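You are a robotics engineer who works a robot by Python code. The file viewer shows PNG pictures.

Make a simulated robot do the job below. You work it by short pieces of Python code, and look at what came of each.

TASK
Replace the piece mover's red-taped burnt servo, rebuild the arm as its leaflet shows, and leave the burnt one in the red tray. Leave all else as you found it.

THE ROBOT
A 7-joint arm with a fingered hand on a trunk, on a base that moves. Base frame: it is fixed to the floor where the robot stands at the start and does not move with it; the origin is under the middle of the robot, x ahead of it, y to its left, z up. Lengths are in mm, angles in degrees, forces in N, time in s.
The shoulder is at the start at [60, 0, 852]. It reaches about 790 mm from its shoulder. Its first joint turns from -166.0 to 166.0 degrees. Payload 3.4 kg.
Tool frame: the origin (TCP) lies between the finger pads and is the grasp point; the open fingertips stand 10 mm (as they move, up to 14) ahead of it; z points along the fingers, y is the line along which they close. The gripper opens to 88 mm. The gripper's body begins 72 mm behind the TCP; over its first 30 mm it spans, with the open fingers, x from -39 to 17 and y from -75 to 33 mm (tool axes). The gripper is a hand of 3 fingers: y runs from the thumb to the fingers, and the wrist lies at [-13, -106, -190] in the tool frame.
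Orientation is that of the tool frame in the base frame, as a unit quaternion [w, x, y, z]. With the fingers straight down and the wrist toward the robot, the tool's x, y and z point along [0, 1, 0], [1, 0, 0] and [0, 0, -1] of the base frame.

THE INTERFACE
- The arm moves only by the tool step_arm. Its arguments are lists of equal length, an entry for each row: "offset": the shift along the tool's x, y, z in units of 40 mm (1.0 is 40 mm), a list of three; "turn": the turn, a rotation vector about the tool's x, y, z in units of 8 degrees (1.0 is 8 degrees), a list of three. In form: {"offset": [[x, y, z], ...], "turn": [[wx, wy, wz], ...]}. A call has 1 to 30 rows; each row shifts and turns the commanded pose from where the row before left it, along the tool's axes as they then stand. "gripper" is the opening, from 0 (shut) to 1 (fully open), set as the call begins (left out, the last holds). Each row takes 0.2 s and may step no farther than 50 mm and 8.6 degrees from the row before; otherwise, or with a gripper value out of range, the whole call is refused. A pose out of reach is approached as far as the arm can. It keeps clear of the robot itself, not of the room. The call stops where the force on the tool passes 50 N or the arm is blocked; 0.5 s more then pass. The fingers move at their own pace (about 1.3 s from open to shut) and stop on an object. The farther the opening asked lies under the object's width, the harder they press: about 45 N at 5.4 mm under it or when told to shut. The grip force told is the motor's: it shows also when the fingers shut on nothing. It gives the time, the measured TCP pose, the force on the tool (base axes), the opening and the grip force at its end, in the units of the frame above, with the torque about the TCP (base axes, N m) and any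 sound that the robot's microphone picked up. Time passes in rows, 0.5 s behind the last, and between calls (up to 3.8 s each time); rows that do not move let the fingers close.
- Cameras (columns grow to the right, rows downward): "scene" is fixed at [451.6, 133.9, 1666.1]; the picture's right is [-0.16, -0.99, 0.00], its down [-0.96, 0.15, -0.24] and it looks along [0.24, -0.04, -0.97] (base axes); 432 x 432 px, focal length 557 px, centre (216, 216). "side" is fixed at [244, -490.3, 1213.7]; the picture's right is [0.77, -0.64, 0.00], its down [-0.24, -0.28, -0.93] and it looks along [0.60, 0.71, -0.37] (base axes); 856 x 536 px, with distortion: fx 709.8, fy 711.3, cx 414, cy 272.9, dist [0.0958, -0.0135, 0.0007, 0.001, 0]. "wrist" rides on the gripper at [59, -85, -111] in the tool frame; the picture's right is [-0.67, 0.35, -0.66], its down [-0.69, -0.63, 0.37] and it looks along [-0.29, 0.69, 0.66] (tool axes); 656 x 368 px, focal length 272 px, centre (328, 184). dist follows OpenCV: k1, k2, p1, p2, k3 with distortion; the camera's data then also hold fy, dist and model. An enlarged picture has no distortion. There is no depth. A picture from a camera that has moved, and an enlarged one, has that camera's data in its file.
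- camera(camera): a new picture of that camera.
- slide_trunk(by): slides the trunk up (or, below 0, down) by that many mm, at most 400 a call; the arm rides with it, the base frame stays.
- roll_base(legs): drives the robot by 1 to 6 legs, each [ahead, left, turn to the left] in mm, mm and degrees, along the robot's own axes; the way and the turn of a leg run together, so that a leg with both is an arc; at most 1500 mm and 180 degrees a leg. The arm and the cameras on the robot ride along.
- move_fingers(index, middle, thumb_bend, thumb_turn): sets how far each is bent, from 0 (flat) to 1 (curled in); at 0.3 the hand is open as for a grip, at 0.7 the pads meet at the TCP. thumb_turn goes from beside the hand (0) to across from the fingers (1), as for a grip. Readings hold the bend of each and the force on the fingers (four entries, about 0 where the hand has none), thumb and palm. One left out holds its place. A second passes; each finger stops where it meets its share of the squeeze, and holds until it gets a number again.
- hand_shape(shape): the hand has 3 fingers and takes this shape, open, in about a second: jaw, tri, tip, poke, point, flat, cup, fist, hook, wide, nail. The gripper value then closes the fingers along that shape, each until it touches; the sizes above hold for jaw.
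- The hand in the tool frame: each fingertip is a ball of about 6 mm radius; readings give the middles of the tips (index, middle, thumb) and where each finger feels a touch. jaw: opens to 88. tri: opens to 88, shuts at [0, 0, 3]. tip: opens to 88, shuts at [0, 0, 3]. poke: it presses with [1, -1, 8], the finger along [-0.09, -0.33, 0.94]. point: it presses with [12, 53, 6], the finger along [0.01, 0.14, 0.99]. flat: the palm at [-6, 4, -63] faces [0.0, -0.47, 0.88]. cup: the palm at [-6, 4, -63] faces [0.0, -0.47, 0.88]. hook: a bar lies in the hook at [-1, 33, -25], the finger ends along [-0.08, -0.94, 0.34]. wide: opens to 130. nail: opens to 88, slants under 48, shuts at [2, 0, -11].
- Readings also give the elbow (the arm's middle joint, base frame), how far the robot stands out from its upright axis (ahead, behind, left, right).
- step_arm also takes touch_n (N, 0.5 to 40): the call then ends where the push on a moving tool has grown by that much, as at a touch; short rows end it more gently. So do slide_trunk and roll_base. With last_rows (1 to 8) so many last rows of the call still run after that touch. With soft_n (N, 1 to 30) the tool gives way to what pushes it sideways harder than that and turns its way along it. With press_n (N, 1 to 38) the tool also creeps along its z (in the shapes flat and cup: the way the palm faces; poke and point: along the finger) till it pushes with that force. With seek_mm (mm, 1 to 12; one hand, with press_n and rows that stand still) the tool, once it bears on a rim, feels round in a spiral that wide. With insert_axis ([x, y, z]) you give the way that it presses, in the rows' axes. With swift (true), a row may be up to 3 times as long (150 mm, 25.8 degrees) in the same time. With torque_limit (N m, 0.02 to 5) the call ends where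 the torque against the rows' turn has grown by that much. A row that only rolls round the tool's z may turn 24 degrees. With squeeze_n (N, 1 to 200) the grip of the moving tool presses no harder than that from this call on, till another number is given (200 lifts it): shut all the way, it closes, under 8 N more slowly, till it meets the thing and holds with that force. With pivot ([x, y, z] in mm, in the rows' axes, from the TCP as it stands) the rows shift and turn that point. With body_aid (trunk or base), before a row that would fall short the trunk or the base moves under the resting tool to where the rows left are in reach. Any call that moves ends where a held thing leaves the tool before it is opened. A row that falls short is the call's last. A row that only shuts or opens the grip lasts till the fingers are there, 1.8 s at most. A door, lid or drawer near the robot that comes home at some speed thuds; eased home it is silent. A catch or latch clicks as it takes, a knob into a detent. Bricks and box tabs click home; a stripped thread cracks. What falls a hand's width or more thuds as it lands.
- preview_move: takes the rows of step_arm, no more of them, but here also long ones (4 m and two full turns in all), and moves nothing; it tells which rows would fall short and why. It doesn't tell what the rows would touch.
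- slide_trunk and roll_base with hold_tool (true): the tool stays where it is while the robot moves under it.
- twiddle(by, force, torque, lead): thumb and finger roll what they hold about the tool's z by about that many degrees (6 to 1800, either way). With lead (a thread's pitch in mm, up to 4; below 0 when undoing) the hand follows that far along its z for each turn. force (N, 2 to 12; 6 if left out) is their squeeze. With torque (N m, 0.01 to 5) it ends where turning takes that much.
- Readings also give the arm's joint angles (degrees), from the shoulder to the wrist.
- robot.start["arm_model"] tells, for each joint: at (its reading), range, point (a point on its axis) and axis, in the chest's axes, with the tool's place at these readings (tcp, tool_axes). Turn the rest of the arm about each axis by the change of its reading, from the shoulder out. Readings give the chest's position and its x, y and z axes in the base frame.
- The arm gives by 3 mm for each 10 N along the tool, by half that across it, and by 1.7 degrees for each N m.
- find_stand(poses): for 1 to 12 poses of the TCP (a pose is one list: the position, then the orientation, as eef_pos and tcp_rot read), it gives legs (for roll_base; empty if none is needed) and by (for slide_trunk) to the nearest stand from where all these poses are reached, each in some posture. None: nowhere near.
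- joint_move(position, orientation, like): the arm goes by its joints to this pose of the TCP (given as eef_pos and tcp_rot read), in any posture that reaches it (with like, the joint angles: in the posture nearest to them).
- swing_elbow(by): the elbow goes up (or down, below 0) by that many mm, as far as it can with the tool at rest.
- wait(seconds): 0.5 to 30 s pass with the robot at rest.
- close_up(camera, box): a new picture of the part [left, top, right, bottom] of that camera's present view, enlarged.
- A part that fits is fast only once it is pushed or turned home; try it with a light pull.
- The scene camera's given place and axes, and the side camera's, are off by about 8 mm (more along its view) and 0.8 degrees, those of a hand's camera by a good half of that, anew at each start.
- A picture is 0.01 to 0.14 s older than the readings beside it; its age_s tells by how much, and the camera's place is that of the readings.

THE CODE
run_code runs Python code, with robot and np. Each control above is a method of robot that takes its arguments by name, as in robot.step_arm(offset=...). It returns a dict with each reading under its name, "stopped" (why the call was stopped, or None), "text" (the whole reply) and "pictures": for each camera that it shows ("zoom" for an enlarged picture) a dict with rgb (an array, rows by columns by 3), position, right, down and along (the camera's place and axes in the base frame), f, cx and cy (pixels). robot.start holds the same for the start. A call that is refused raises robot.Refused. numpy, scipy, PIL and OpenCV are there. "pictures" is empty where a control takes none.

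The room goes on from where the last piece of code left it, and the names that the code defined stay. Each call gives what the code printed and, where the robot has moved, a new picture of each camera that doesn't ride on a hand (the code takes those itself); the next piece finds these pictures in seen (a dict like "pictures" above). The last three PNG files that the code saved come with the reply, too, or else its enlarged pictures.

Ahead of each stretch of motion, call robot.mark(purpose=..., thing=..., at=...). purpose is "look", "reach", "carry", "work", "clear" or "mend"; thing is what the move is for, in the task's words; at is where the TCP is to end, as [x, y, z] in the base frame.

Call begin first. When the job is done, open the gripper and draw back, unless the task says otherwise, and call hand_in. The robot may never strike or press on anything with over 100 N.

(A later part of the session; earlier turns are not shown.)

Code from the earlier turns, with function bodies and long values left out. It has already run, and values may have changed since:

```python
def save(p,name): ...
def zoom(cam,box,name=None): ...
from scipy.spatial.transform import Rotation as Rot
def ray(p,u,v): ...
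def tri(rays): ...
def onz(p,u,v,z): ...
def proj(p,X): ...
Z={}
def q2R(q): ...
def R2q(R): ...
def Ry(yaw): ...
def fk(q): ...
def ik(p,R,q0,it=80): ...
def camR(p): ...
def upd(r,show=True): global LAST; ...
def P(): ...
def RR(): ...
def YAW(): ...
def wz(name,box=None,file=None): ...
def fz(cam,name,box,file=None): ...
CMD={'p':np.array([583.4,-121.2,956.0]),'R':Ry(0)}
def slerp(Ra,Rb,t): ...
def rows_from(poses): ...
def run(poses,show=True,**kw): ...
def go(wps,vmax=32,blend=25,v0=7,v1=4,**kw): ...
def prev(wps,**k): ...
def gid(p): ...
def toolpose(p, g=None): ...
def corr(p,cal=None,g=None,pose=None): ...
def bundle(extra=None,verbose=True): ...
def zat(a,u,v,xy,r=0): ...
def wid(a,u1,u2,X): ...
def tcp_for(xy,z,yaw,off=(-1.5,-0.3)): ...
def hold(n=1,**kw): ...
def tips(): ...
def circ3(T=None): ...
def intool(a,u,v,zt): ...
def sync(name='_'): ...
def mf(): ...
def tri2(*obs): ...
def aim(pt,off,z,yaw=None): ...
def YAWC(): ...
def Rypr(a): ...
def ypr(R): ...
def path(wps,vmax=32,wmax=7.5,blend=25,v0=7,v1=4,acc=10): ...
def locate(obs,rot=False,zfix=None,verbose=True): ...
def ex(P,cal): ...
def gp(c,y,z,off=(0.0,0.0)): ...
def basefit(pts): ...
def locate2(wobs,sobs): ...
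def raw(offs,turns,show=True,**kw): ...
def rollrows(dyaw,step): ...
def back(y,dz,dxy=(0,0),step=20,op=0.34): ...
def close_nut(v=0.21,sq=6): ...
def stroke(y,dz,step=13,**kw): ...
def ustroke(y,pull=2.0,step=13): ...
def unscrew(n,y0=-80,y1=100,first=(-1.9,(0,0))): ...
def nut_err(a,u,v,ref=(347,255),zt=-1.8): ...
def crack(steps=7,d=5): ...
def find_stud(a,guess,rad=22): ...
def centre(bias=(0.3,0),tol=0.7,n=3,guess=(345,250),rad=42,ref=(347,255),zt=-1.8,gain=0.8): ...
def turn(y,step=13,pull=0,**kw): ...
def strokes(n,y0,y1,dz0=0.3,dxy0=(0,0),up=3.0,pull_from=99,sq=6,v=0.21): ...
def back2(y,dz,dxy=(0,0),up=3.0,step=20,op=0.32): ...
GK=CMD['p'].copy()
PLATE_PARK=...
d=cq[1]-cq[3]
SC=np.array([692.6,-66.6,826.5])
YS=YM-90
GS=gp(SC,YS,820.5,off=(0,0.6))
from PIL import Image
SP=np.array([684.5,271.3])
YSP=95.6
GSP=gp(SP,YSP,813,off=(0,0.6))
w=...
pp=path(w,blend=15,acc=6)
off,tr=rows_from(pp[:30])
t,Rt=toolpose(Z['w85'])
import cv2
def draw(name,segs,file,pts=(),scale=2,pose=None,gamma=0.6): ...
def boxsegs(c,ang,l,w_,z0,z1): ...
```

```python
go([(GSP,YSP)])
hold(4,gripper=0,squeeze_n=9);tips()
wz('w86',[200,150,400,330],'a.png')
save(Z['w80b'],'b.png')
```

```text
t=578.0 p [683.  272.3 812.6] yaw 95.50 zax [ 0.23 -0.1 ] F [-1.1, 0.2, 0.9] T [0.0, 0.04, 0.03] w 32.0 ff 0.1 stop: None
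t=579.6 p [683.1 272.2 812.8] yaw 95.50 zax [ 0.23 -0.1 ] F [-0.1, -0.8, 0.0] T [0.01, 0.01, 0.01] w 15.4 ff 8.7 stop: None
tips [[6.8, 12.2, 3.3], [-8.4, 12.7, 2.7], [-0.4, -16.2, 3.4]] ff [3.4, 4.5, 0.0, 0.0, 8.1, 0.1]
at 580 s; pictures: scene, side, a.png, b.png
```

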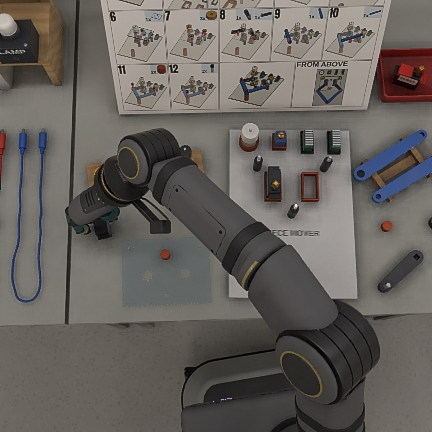

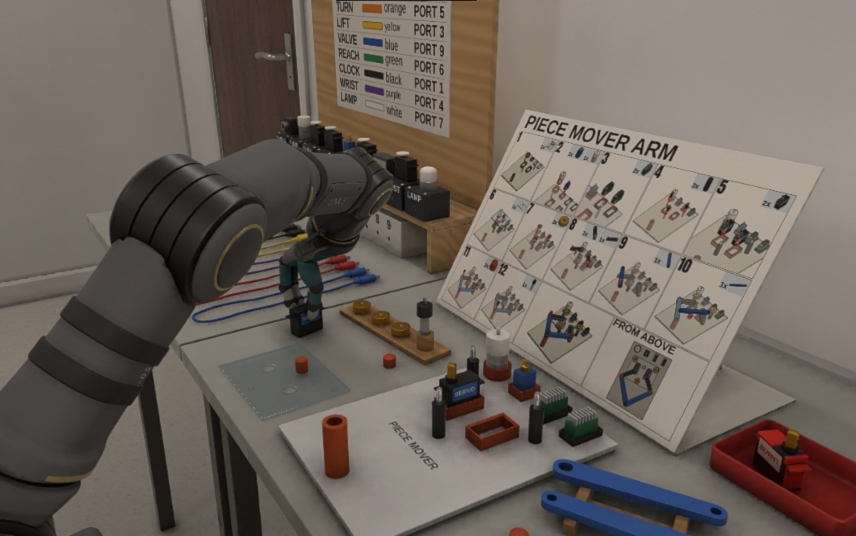

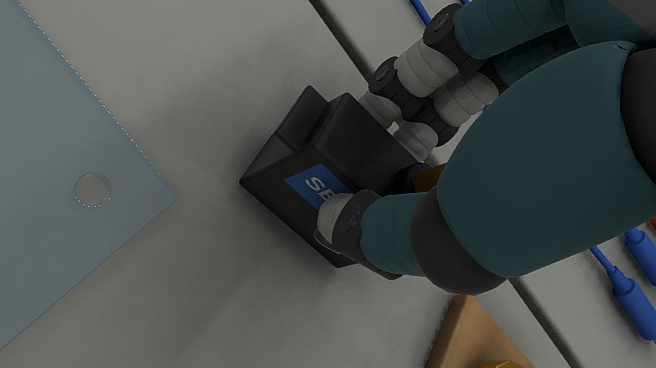

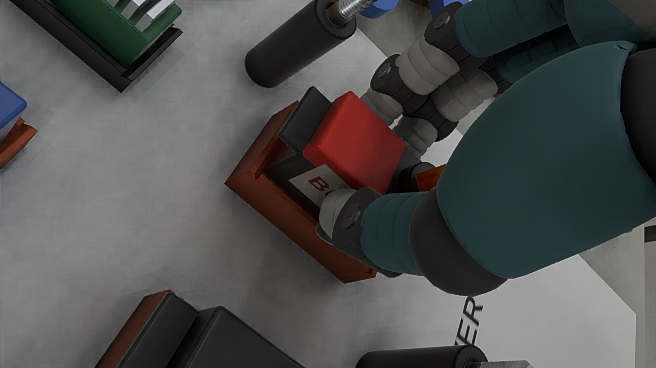

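```python
def safe(w,**k):
    pp=path(w,**k);ok=True
    off,tr=rows_from(pp)
    if len(pp)>30:
        idx=list(range(1,len(pp),2));
        if idx[-1]!=len(pp)-1: idx.append(len(pp)-1)
        off,tr=rows_from([pp[i] for i in idx])
    t=robot.preview_move(offset=off,turn=tr)['text']
    if 'every row' not in t: print(t);return None
    return pp
def gos(w,pk={},**kw):
    pp=safe(w,**pk)
    if pp is None: raise RuntimeError('out of reach')
    return run(pp,**kw)
robot.mark(purpose='carry',thing='spare servo',at=[float(a) for a in GS])
tgt=GS+Ry(YS)@[0,0.8,0]
gos([(np.r_[GSP[:2],880],YSP),((680,100,897),0),(np.r_[tgt[:2],893],YS),(np.r_[tgt[:2],842.5],YS)],pk=dict(blend=20))
tips()
wz('w87',[200,150,400,330],'a.png')
save(Z['w81'],'b.png')
fz('side','s87',[445,370,545,455],'c.png')
```

```text
t=586.1 p [691.  -66.2 873.9] yaw -100.10 zax [ 0.2  -0.36] F [-0.3, 0.3, -0.7] T [-0.03, -0.01, -0.02] w 16.1 ff 8.5 stop: None
t=587.1 p [691.8 -65.7 840.7] yaw -100.10 zax [ 0.32 -0.26] F [0.3, -0.2, -0.3] T [0.0, -0.04, 0.02] w 16.1 ff 8.9 stop: None
tips [[7.9, 12.0, 2.5], [-8.4, 11.5, 2.9], [-0.4, -16.2, 3.4]] ff [2.8, 5.8, 0.0, 0.0, 8.6, 0.0]
at 587 s; pictures: scene, side, a.png, b.png, c.png
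```

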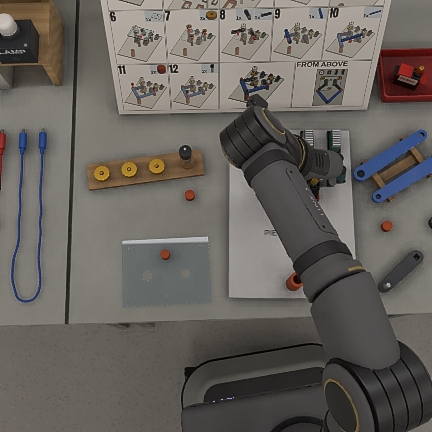

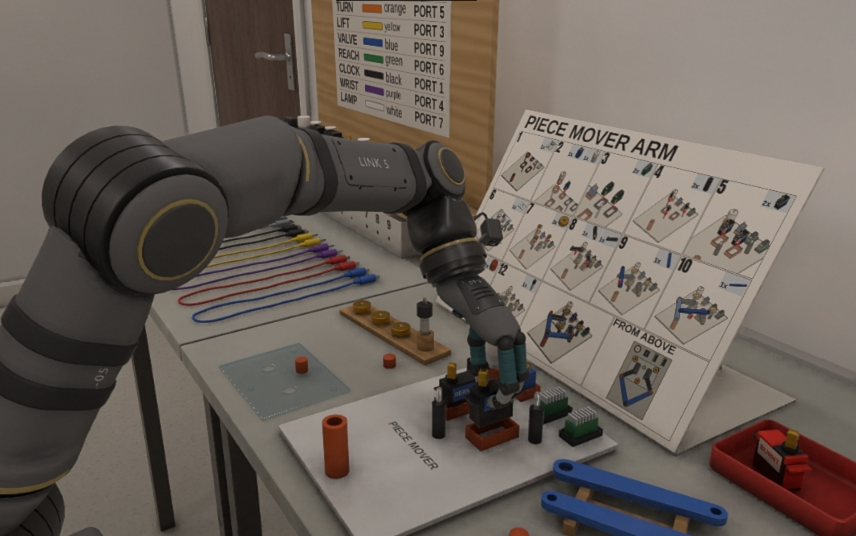

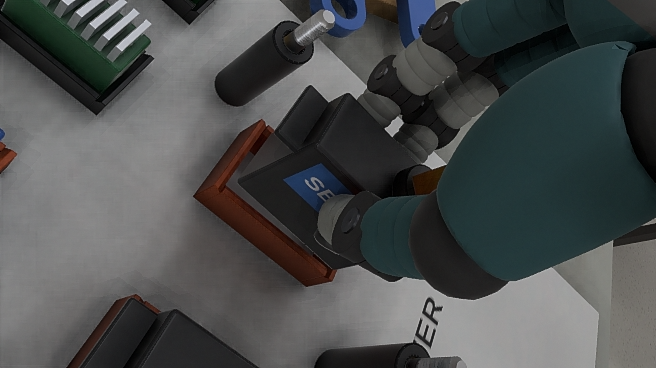

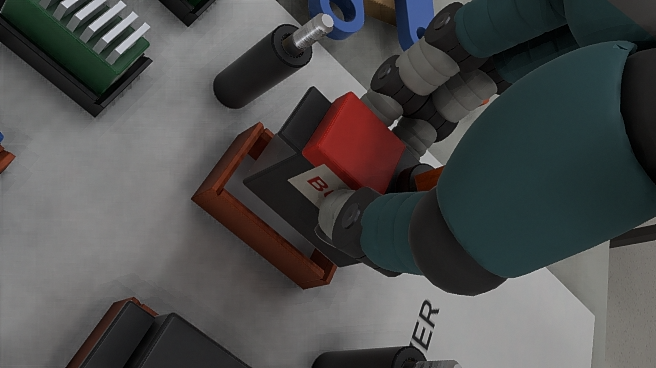

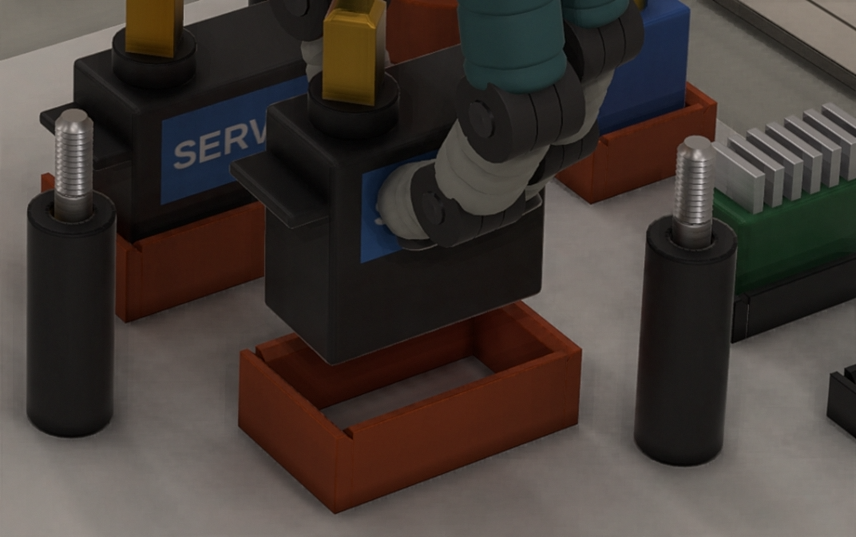

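```python
def big(name,box,file,scale=6,gamma=0.55,grid=10):
    im=(255*(Z[name]['rgb']/255.)**gamma).astype(np.uint8)[box[1]:box[3],box[0]:box[2]]
    im=cv2.resize(im,None,fx=scale,fy=scale,interpolation=cv2.INTER_CUBIC)
    if grid:
        for u in range((box[0]//grid+1)*grid,box[2],grid):
            x=int((u-box[0]+.5)*scale);cv2.line(im,(x,0),(x,8),(255,255,0),1)
            if u%(2*grid)==0: cv2.putText(im,str(u),(x-12,20),0,0.4,(255,255,0),1)
        for v in range((box[1]//grid+1)*grid,box[3],grid):
            y=int((v-box[1]+.5)*scale);cv2.line(im,(0,y),(8,y),(255,255,0),1)
            if v%(2*grid)==0: cv2.putText(im,str(v),(10,y+4),0,0.4,(255,255,0),1)
    if file: Image.fromarray(im).save(file)
    return im
Image.fromarray(np.hstack([big('w81',[180,70,380,300],None,4),big('w87',[180,70,380,300],None,4)])).save('a.png')
Image.fromarray(np.hstack([big('s81',[220,180,600,530],None,2,grid=25),big('s87',[220,180,600,530],None,2,grid=25)])).save('b.png')
print(toolpose(Z['w81'])[0],toolpose(Z['w87'])[0])
```

```text
[692.36 -67.81 842.12] [692.44 -66.48 840.7 ]
at 587 s; pictures: a.png, b.png
```

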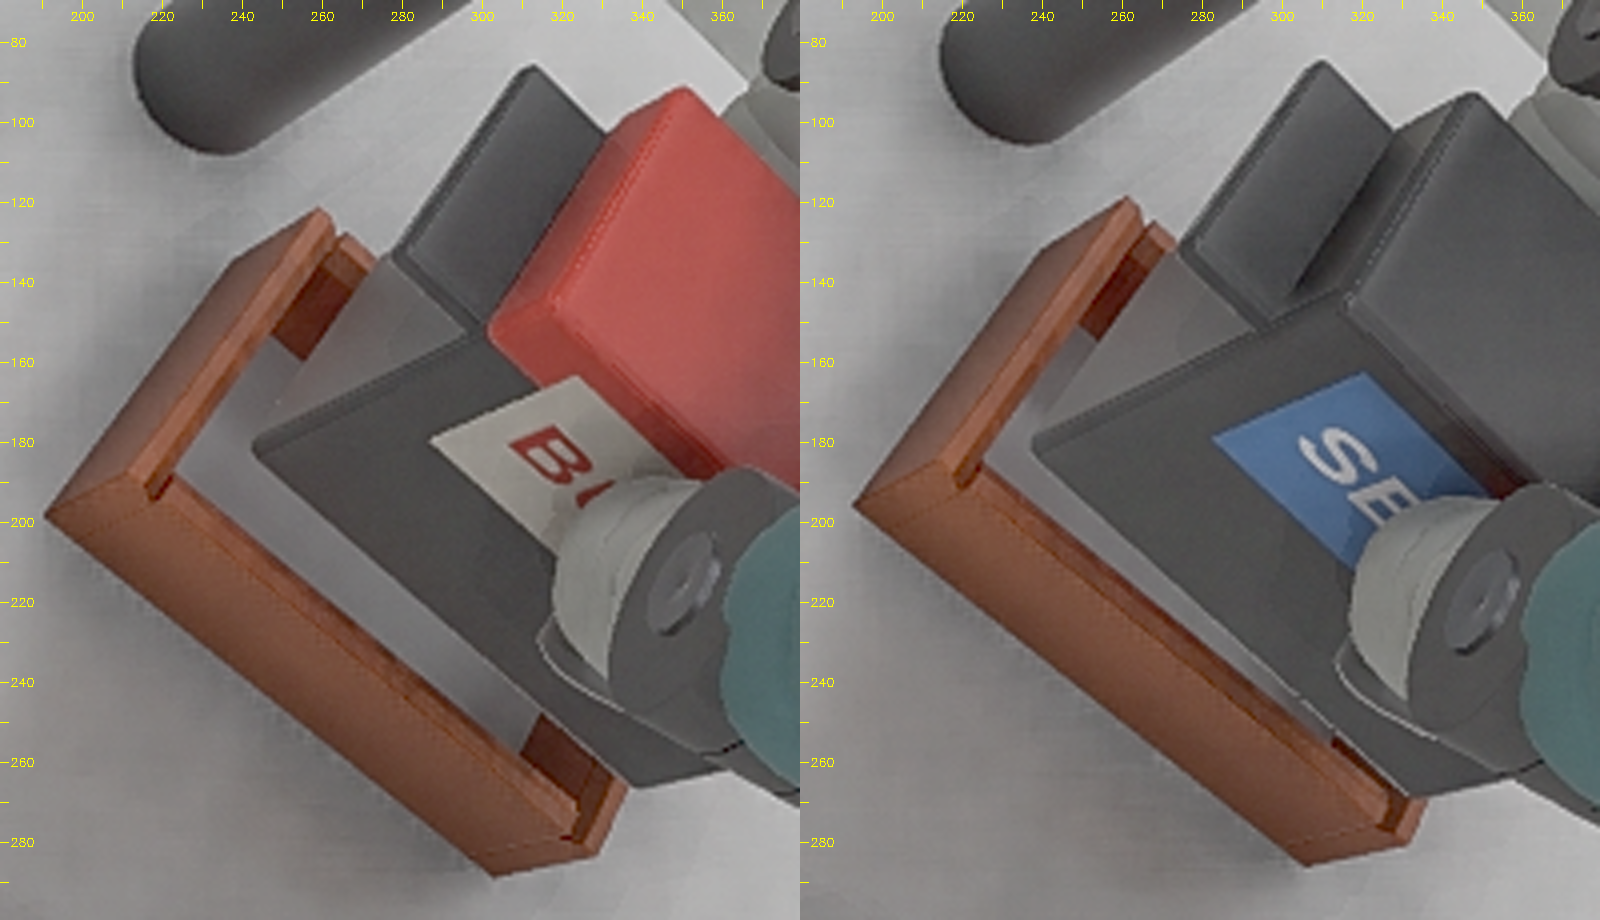

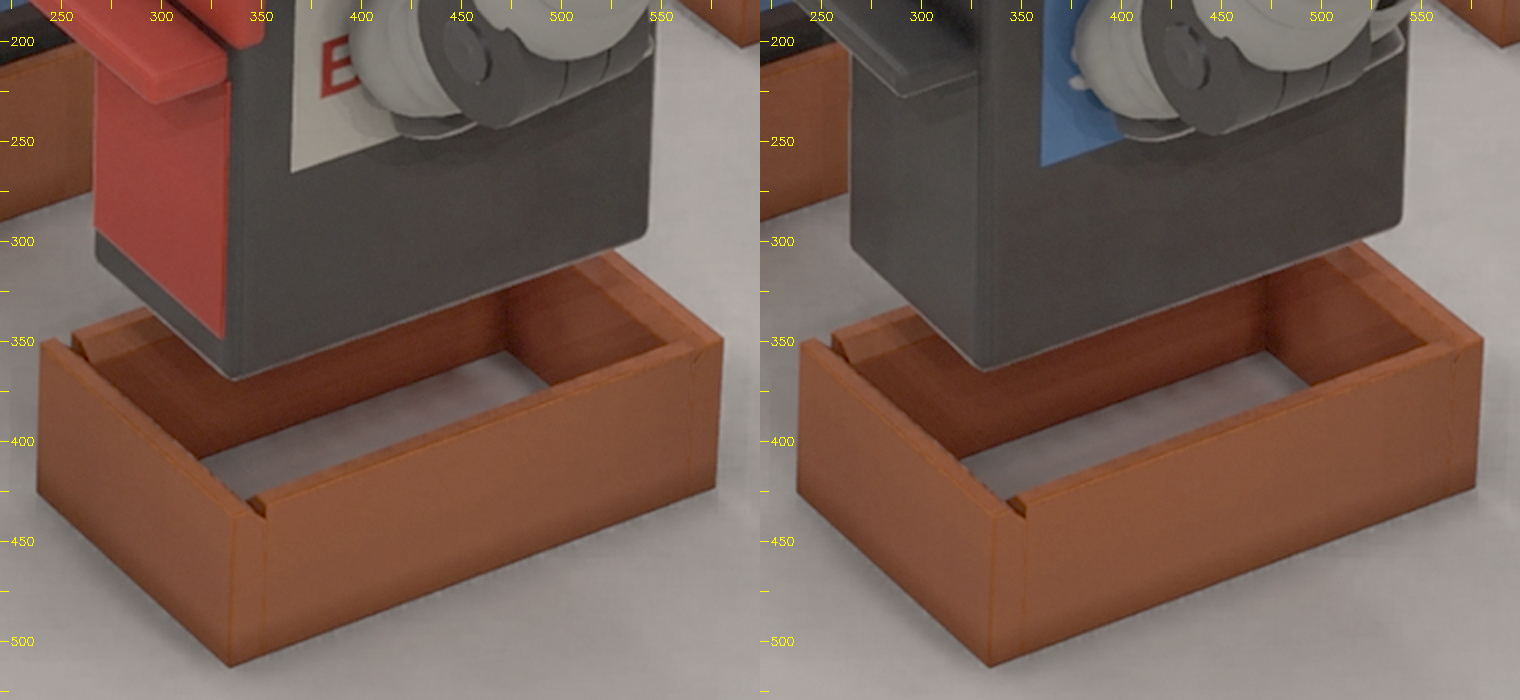

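```python
def delta(wa,wb,ref_a,ref_b,pa,pb,sa,sb,spa,spb,Xw,Xs,Xref):
    # shift of a held thing between two states, from a wrist and a side picture
    ca,cb,s1,s2=corr(Z[wa]),corr(Z[wb]),corr(Z[sa]),corr(Z[sb])
    dw=(np.array(pb)-pa)-(np.array(ref_b)-ref_a);ds=np.array(spb)-spa
    J=lambda c,X:np.array([(proj(c,np.array(X)+e)-proj(c,X)) for e in np.eye(3)]).T
    A=np.vstack([J(ca,Xw),J(s1,Xs)]);b=np.r_[dw,ds]
    x=np.linalg.lstsq(A,b,rcond=None)[0];print('shift',x,'res',A@x-b);return x
u_=np.array([np.cos(np.radians(-10.2)),np.sin(np.radians(-10.2)),0]);v_=np.array([-u_[1],u_[0],0])
c3=np.r_[SC,810]
d=delta('w81','w87',(190.5,198),(192.5,195.5),(242.5,182),(237.5,181),'s81','s87',(336,369),(331,365),c3+20*u_+10*v_,c3-20*u_-10*v_,None)
print(d@u_,d@v_)
```

```text
Traceback (most recent call last):
  File "code127", line 10, in <module>
    d=delta('w81','w87',(190.5,198),(192.5,195.5),(242.5,182),(237.5,181),'s81','s87',(336,369),(331,365),c3+20*u_+10*v_,c3-20*u_-10*v_,None)
                                                                                                          ~~^~~~~~
ValueError: operands could not be broadcast together with shapes (4,) (3,)
at 587 s; pictures: none, as the robot has not moved
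```

```python
c3=np.r_[SC[:2],810]
d=delta('w81','w87',(190.5,198),(192.5,195.5),(242.5,182),(237.5,181),'s81','s87',(336,369),(331,365),c3+20*u_+10*v_,c3-20*u_-10*v_,None)
print(d@u_,d@v_)
# absolute, from the side picture: bottom corner against the pocket's middle
for s,(u,v) in (('s81',(336,369)),('s87',(331,365))):
    print(s,[onz(corr(Z[s]),u,v,z) for z in (809,810,811)])
cs=[onz(corr(Z['s87']),u,v,788.5) for u,v in ((238,425),(334,513),(577,423))];print(cs,(cs[0]+cs[2])/2)
for w_,(a,b) in (('w81',((242.5,182),(190.5,198))),('w87',((237.5,181),(192.5,195.5)))):
    tz=toolpose(Z[w_])[0][2];print(w_,intool(w_,*a,32),intool(w_,*b,tz-788.5))
```

```text
shift [ 0.91  1.65 -0.52] res [ 0.92  2.61  1.55 -0.06]
0.6042264267299075 1.782071728208564
s81 [array([673.96, -68.94, 809.  ]), array([672.9 , -69.98, 810.  ]), array([671.84, -71.01, 811.  ])]
s87 [array([674.13, -67.68, 809.  ]), array([673.07, -68.72, 810.  ]), array([672.01, -69.76, 811.  ])]
[array([672.95, -48.76, 788.5 ]), array([668.31, -75.07, 788.5 ]), array([714.34, -83.02, 788.5 ])] [693.64 -65.89 788.5 ]
w81 [18.74 -8.06 32.  ] [ 23.16 -11.11  53.62]
w87 [20.09 -8.8  32.  ] [ 23.43 -10.78  52.2 ]
at 587 s; pictures: none, as the robot has not moved
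```

```python
pc=CMD['p'].copy();Rc_=CMD['R'].copy();sh=Rc_@[-0.3,2.0,0]
poses=[(pc+sh*0.7+[0,0,-1],Rc_),(pc+sh+[0,0,-2.5],Rc_)]+[(pc+sh+[0,0,-2.5-2.5*i],Rc_) for i in range(1,10)]
r=run(poses,touch_n=3)
tips()
wz('w88',[200,150,400,330],'a.png')
fz('side','s88',[445,370,545,455],'b.png');save(Z['s80'],'c.png')
```

```text
t=588.9 p [690.2 -68.2 833.2] yaw -100.10 zax [ 0.32 -0.26] F [-0.7, 0.6, 0.4] T [-0.01, -0.02, -0.01] w 16.7 ff 8.8 stop: stopped in row 7: the force on the tool changed by as much as was asked; the commanded pose now lies on the row's line, as far along as the tool got
STOPPED stopped in row 7: the force on the tool changed by as much as was asked; the commanded pose now lies on the row's line, as far along as the tool got
tips [[7.9, 12.0, 2.5], [-7.4, 11.9, 2.4], [-0.4, -16.2, 3.4]] ff [3.3, 6.0, 0.0, 0.1, 9.2, 0.0]
at 589 s; pictures: scene, side, a.png, b.png, c.png
```

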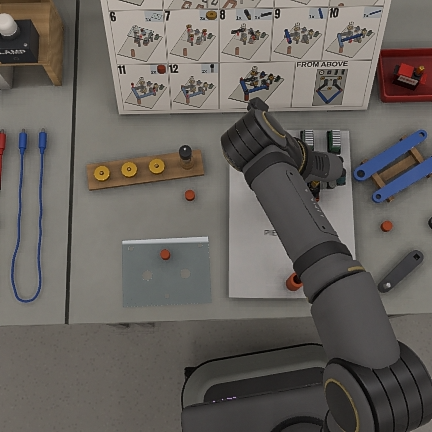

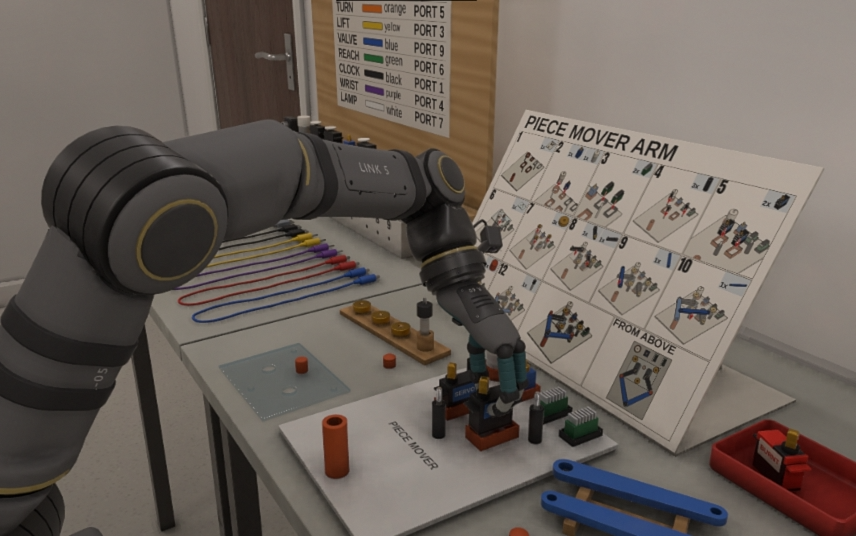

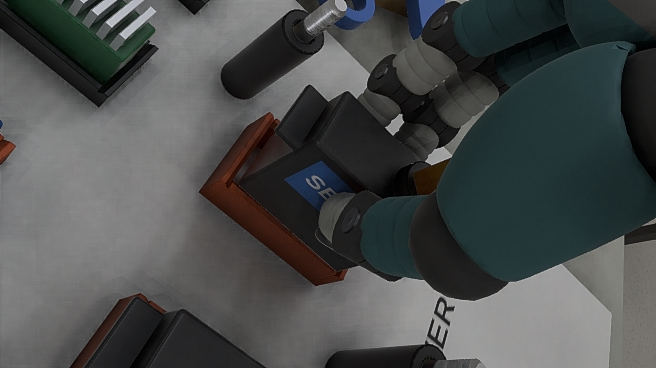

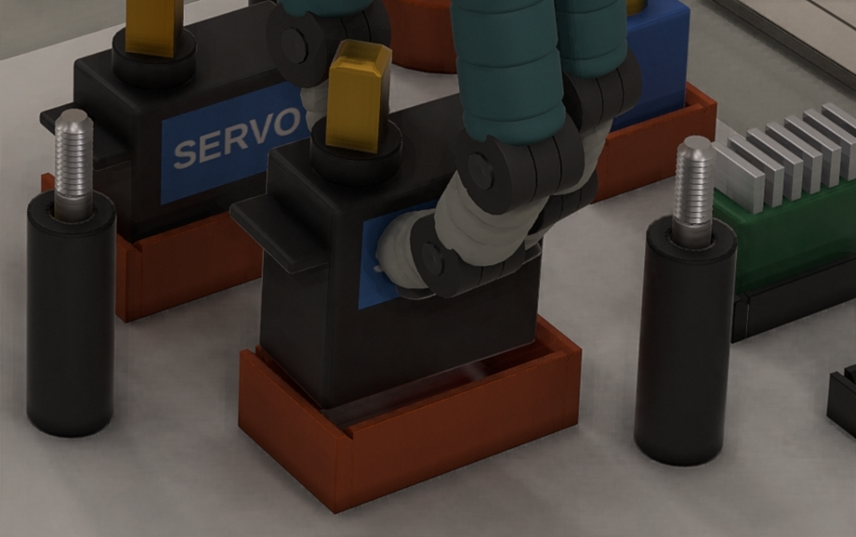

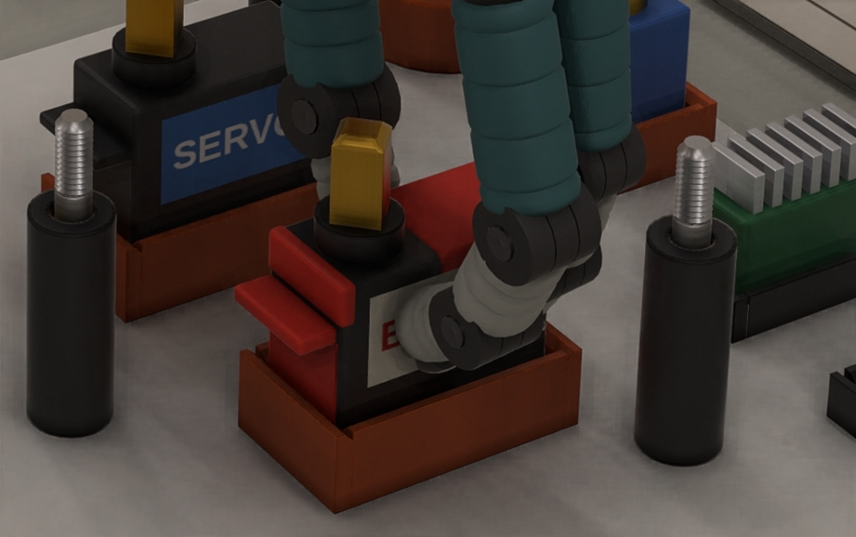

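```python
Image.fromarray(np.hstack([big('w88',[180,70,380,300],None,4),big('w80b',[200,70,400,300],None,4)])).save('a.png')
Image.fromarray(np.hstack([big('s88',[220,130,600,530],None,2,grid=25),big('s80',[220,130,600,530],None,2,grid=25)])).save('b.png')
print(toolpose(Z['w88'])[0])
```

```text
[690.37 -68.23 833.62]
at 589 s; pictures: a.png, b.png
```

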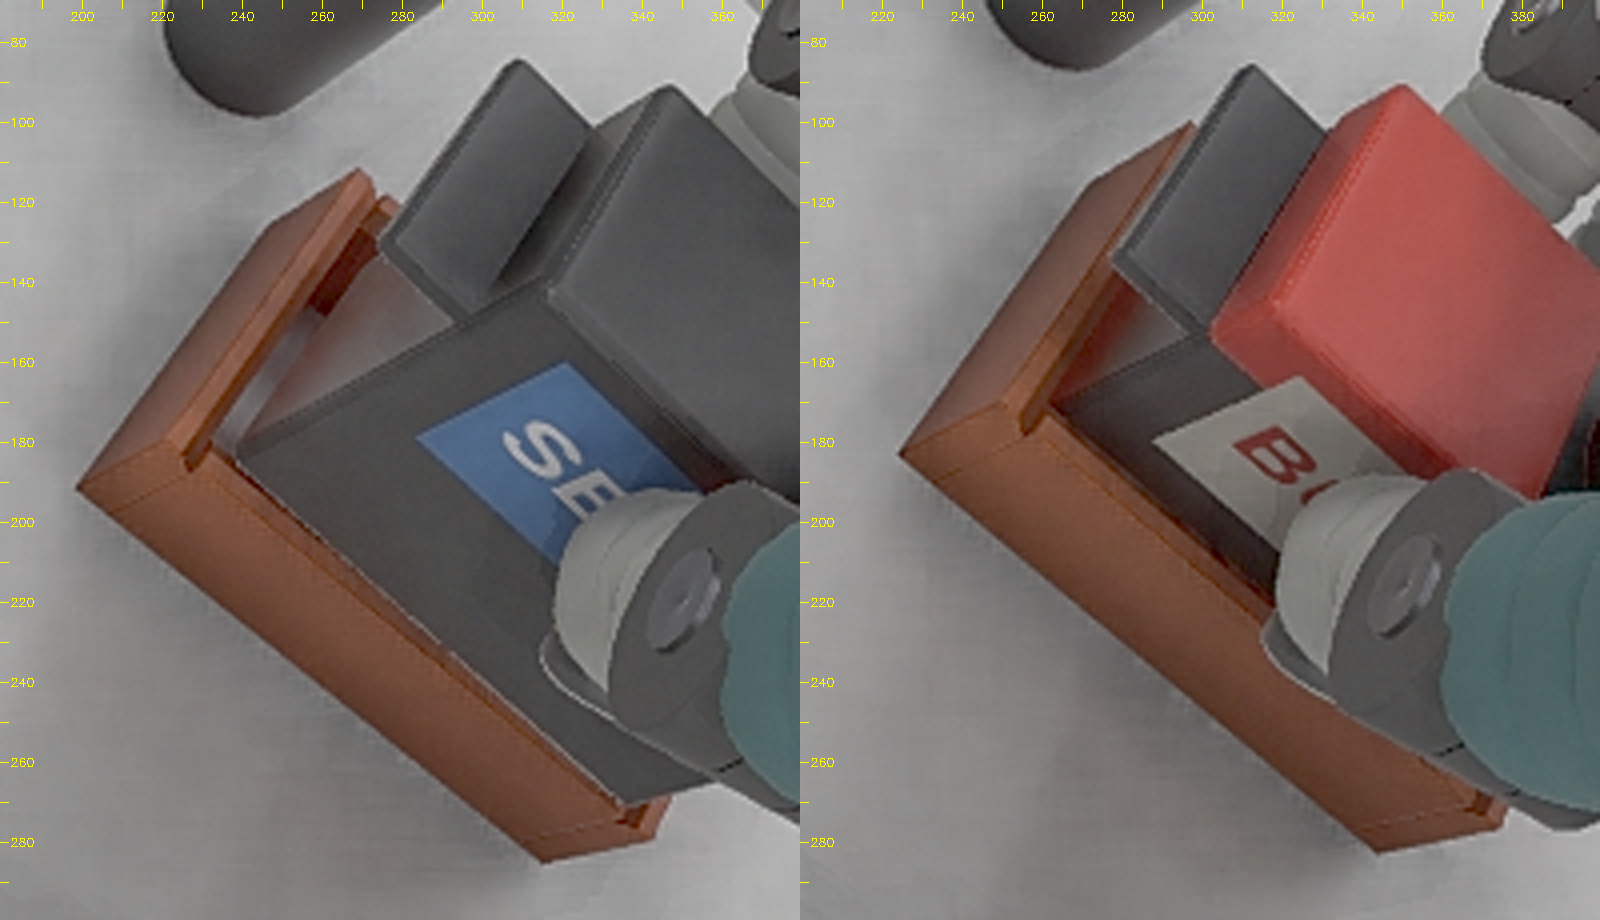

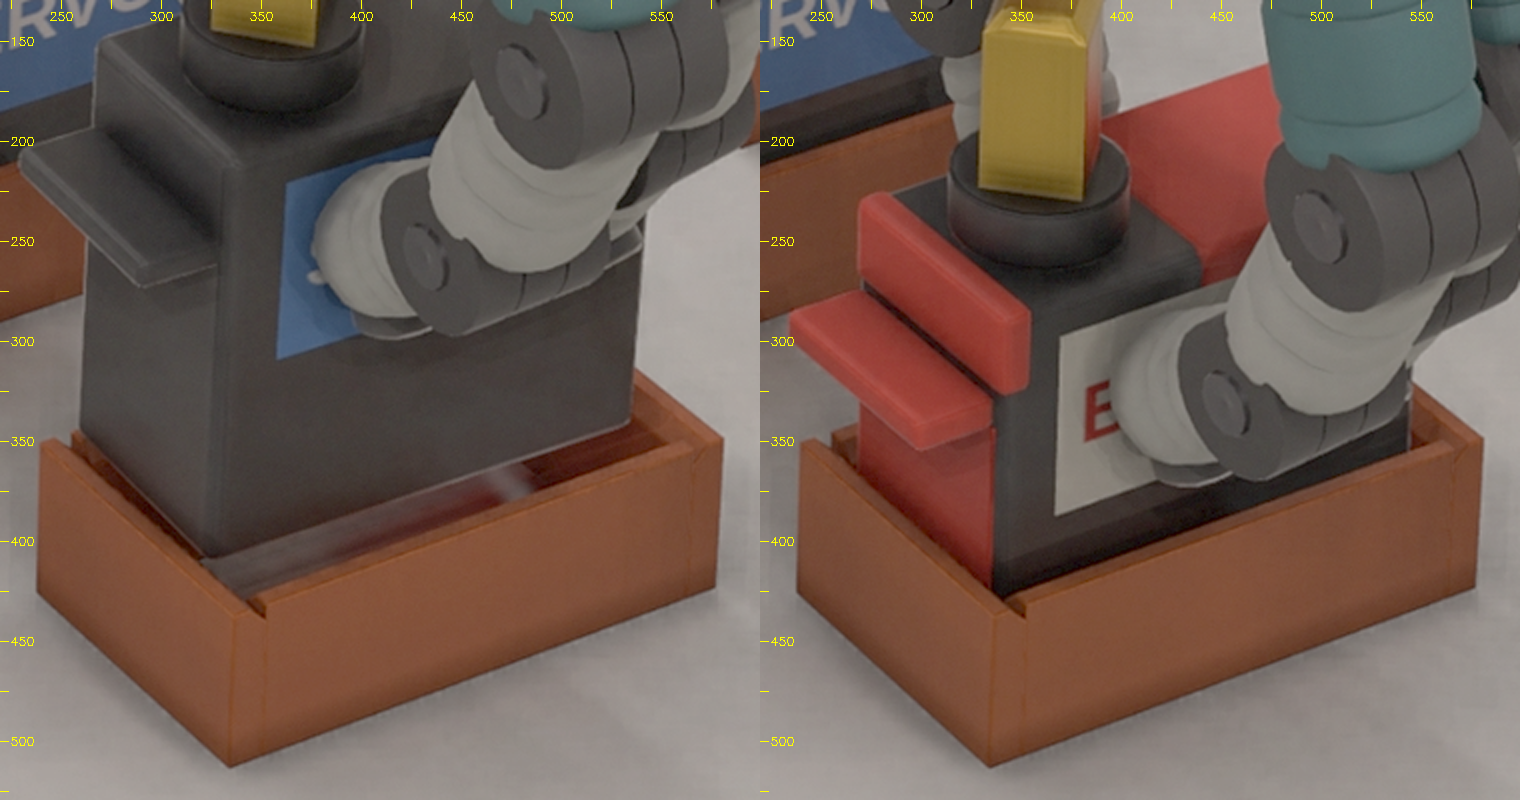

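```python
c=corr(Z['s88']);PC=np.array([693.64,-65.89,0])
def uv(X): X=np.array(X)-PC;return np.round([X@u_,X@v_,X[2]],1)
print('rim',[uv(onz(c,u,v,802.5)) for u,v in ((240,349),(336,438),(581,348))])
for z in (802,803,804):
    print(z,[uv(onz(c,u,v,z)) for u,v in ((260,344),(327,408),(535,340))])
print('label',[uv(onz(c,358,308,z)) for z in (820,821,822)], [uv(onz(c,363,221,z)) for z in (835,836,837)])
print('label burnt',[uv(onz(c,367,387,z)) for z in (806,807,808)], [uv(onz(c,370,297,z)) for z in (821,822,823)])
cw=corr(Z['w88'])
print('w rim',[uv(onz(cw,u,v,802.5)) for u,v in ((221,179),(269,111.5),(343,278))])
for z in (802,803): print(z,[uv(onz(cw,u,v,z)) for u,v in ((238.5,184),(335,271.5))])
print(uv(onz(cw,317,141,840)),uv(onz(cw,347,91,840)))
cw=corr(Z['w80b']);print('b rim',[uv(onz(cw,u,v,802.5)) for u,v in ((251,171),(298,100))]);print(uv(onz(cw,318,145,827)),uv(onz(cw,350,91,827)))
```

```text
rim [array([-23.2,  13.4, 802.5]), array([-23.6, -13.8, 802.5]), array([ 23.4, -13.2, 802.5])]
802 [array([-19.3,  13.6, 802. ]), array([-19.9,  -6. , 802. ]), array([ 18.9,  -7.2, 802. ])]
803 [array([-20.1,  12.4, 803. ]), array([-20.8,  -7.2, 803. ]), array([ 18. ,  -8.3, 803. ])]
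804 [array([-21. ,  11.2, 804. ]), array([-21.6,  -8.4, 804. ]), array([ 17. ,  -9.5, 804. ])]
label [array([-16.2,  -8. , 820. ]), array([-17.1,  -9.2, 821. ]), array([-18. , -10.5, 822. ])] [array([-15.5,  -7.5, 835. ]), array([-16.4,  -8.8, 836. ]), array([-17.3, -10.1, 837. ])]
label burnt [array([-14.8,  -9.3, 806. ]), array([-15.7, -10.4, 807. ]), array([-16.6, -11.6, 808. ])] [array([-13.8,  -7.7, 821. ]), array([-14.7,  -8.9, 822. ]), array([-15.6, -10.2, 823. ])]
w rim [array([ 21.7,   9. , 802.5]), array([ 21.9, -17.8, 802.5]), array([-25.4,   8.3, 802.5])]
802 [array([ 16.8,   6.5, 802. ]), array([-22.3,   8.1, 802. ])]
803 [array([ 17. ,   7.1, 803. ]), array([-21.7,   8.6, 803. ])]
[ 17.4   6.1 840. ] [ 17.4 -11.7 840. ]
b rim [array([ 21.5,   9.4, 802.5]), array([ 21.9, -17.7, 802.5])]
[ 18.7   7.3 827. ] [ 18.8 -11.9 827. ]
at 589 s; pictures: none, as the robot has not moved
```

```python
sync();pc=CMD['p'].copy();print(pc,ypr(CMD['R']))
Rn=Rot.from_euler('z',1.8,degrees=True).as_matrix()@CMD['R'];sh=-2.2*v_+1.0*u_
poses=[(pc+sh*0.6+[0,0,0.8],Rn),(pc+sh+[0,0,0.8],Rn),(pc+sh+[0,0,0],Rn)]+[(pc+sh+[0,0,-2*i],Rn) for i in range(1,9)]
r=run(poses,touch_n=4)
tips()
wz('w89',[200,150,400,330],'a.png')
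fz('side','s89',[445,370,545,455],'b.png')
```

```text
[690.37 -68.23 833.62] [-100.14    0.22   -0.11]
t=592.0 p [692.  -70.  821.3] yaw -98.60 zax [ 0.44 -0.26] F [0.2, -1.0, 2.8] T [0.0, 0.0, 0.01] w 14.6 ff 8.9 stop: stopped in row 11: the force on the tool changed by as much as was asked; the commanded pose now lies on the row's line, as far along as the tool got
STOPPED stopped in row 11: the force on the tool changed by as much as was asked; the commanded pose now lies on the row's line, as far along as the tool got
tips [[6.7, 11.7, 3.1], [-7.9, 9.9, 3.0], [-0.1, -16.4, 3.2]] ff [3.1, 5.9, 0.1, 0.0, 8.3, 0.1]
at 592 s; pictures: scene, side, a.png, b.png
```

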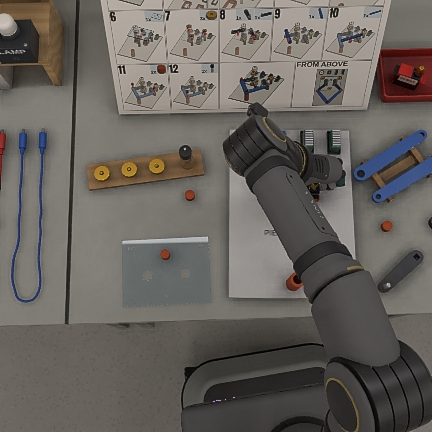

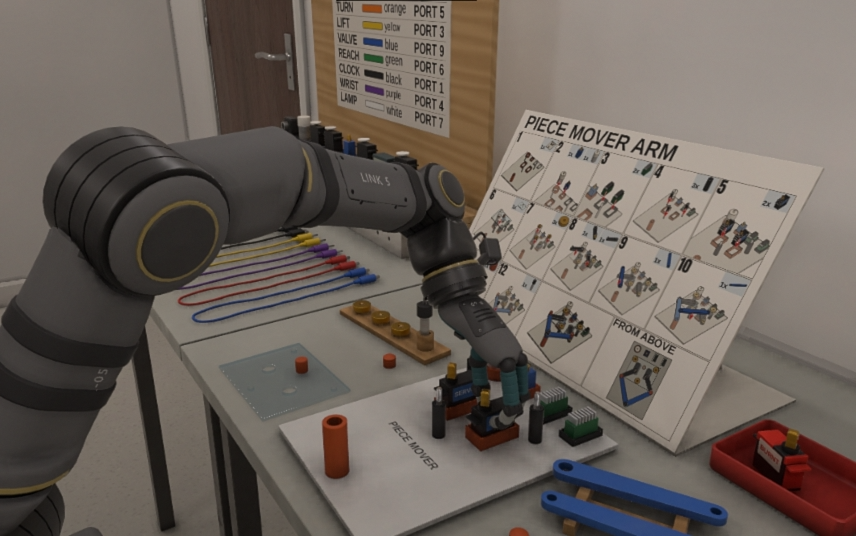

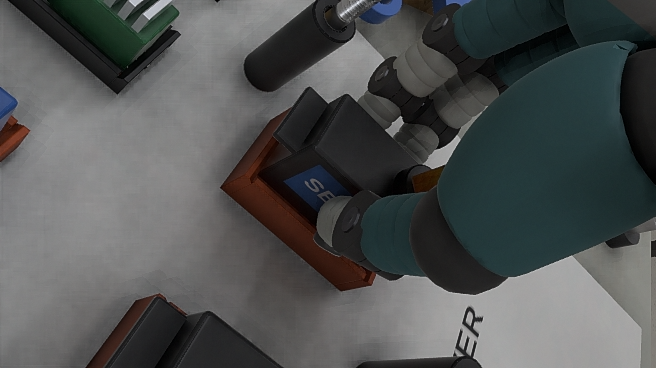

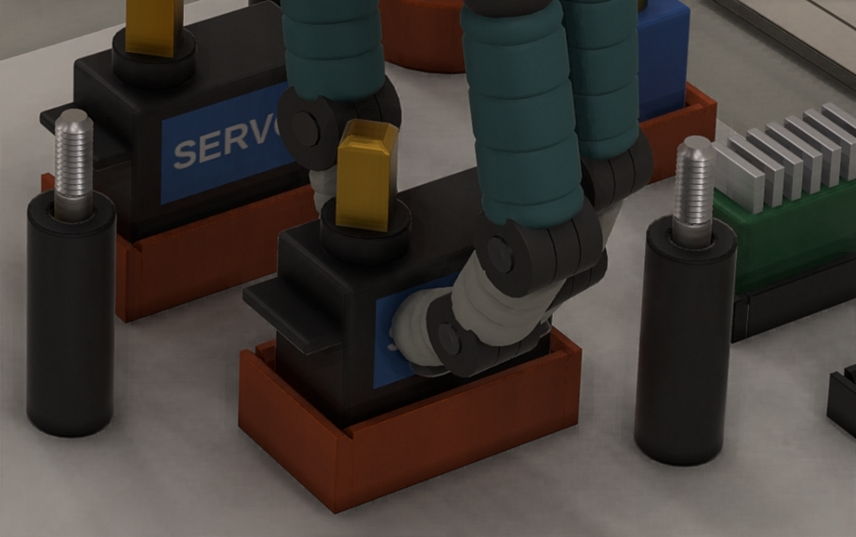

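```python
sync();pc=CMD['p'].copy()
robot.mark(purpose='clear',thing='spare servo',at=[float(pc[0]),float(pc[1]),865.])
hold(2,gripper=0.35)
print(PLATE_PARK)
PK=np.array(PLATE_PARK[0]) if isinstance(PLATE_PARK,tuple) else np.array(PLATE_PARK);print(PK)
fz('scene','c90',[115,228,220,312],'a.png')
fz('side','s90',[445,370,545,455],'b.png')
fz('side','s90p',[210,330,360,425],'c.png')
```

```text
t=593.4 p [691.8 -69.5 819.2] yaw -98.60 zax [ 0.33 -0.25] F [0.1, 0.9, -0.4] T [-0.02, 0.03, -0.04] w 30.4 ff 0.0 stop: None
[620.47 180.49 795.56]
[620.47 180.49 795.56]
at 593 s; pictures: scene, side, a.png, b.png, c.png
```

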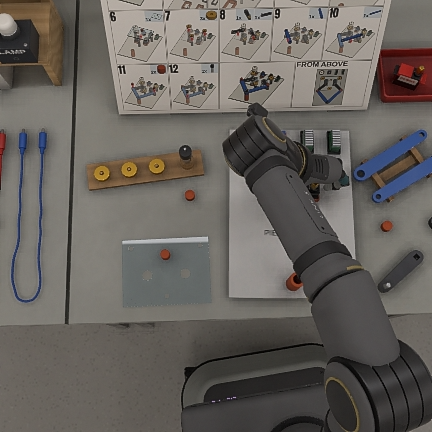

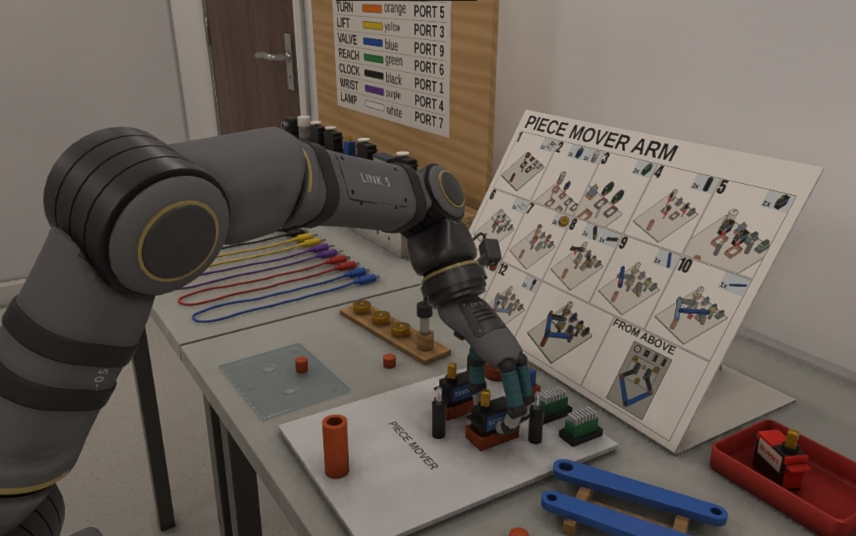

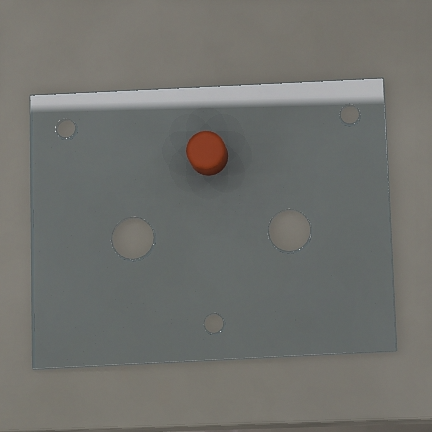

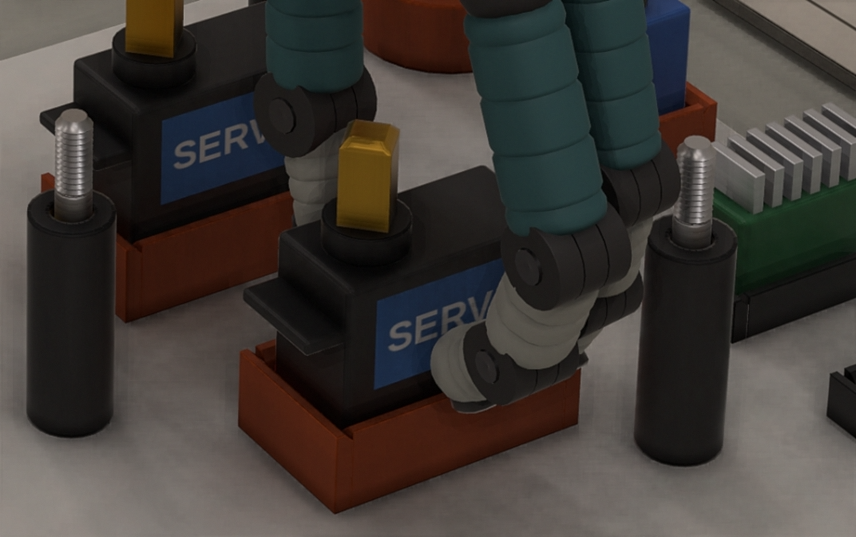

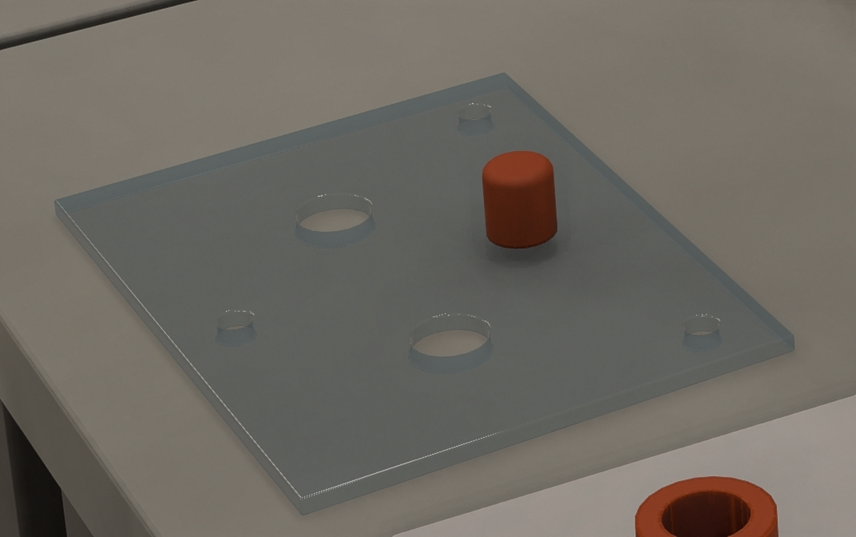

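```python
cc=corr(Z['c90']);cs_=corr(Z['s90p'])
ob=dict(L=((66,129),(476,110)),R=((350,114),(702,323)),F=((214,323),(236,319)),bL=((133,238),(335,207)),bR=((290,230),(451,329)))
HP={}
for k,(a,b) in ob.items():
    HP[k]=tri2(('c90',*a),('s90p',*b));print(k,HP[k],onz(cc,*a,785),onz(cs_,*b,785))
kn=tri2(('c90',206,150),('s90p',518,168));print('knob',kn)
ang=lambda a,b:np.degrees(np.arctan2(*(a-b)[[1,0]]))
print('plate',ang(HP['L'],HP['R'])-90,ang((HP['L']+HP['R'])/2,HP['F']),ang(onz(cc,66,129,785),onz(cc,350,114,785))-90)
ST=dict(F=np.array([654.5,-29.9,843.7]),L=np.array([740.5,10.9,843.7]),R=np.array([721.7,-97.4,843.7]))
print('studs',ang(ST['L'],ST['R'])-90,ang((ST['L']+ST['R'])/2,ST['F']),np.linalg.norm(ST['L']-ST['R']),np.linalg.norm(HP['L']-HP['R']))
print(GK)
save(Z['w73f'],'a.png');save(Z['w75'],'b.png');save(Z['w73'],'c.png')
```

```text
L (array([641.15, 231.86, 784.9 ]), [0.36883926881282425, 0.36883926881293155]) [640.78 231.99 785.  ] [641.43 231.62 785.  ]
R (array([629.08, 122.63, 784.82]), [0.07329414573673489, 0.07329414573658183]) [628.98 122.66 785.  ] [628.99 122.35 785.  ]
F (array([557.86, 185.94, 784.38]), [0.15649657968228062, 0.15649657968223757]) [557.64 185.96 785.  ] [557.56 184.92 785.  ]
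bL (array([594.79, 211.81, 785.71]), [0.2774930059840074, 0.277493005983856]) [594.64 211.99 785.  ] [595.65 212.92 785.  ]
bR (array([588.13, 152.18, 785.73]), [0.22251237988848646, 0.22251237988833258]) [588.04 152.29 785.  ] [588.95 153.24 785.  ]
knob (array([621.21, 178.79, 799.63]), [0.06429192962632002, 0.06429192962623914])
Traceback (most recent call last):
  File "code134", line 8, in <module>
    print('plate',ang(HP['L'],HP['R'])-90,ang((HP['L']+HP['R'])/2,HP['F']),ang(onz(cc,66,129,785),onz(cc,350,114,785))-90)
                  ~~~^^^^^^^^^^^^^^^^^
  File "code134", line 7, in <lambda>
    ang=lambda a,b:np.degrees(np.arctan2(*(a-b)[[1,0]]))
                                           ~^~
TypeError: unsupported operand type(s) for -: 'tuple' and 'tuple'
at 593 s; pictures: none, as the robot has not moved
```

```python
HP={k:v[0] for k,v in HP.items()};kn=kn[0]
print('plate',ang(HP['L'],HP['R'])-90,ang((HP['L']+HP['R'])/2,HP['F']),ang(onz(cc,66,129,785),onz(cc,350,114,785))-90)
ST=dict(F=np.array([654.5,-29.9,843.7]),L=np.array([740.5,10.9,843.7]),R=np.array([721.7,-97.4,843.7]))
print('studs',ang(ST['L'],ST['R'])-90,ang((ST['L']+ST['R'])/2,ST['F']),np.linalg.norm(ST['L']-ST['R']),np.linalg.norm(HP['L']-HP['R']))
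print(GK)
save(Z['w73f'],'a.png');save(Z['w75'],'b.png');save(Z['w73'],'c.png')
```

```text
plate -6.302725669432888 -6.423687341029376 -6.161905199423458
studs -9.84794457523995 -9.88632383108111 109.91965247397755 109.88884551141624
[715.13 -40.78 841.6 ]
at 593 s; pictures: a.png, b.png, c.png
```

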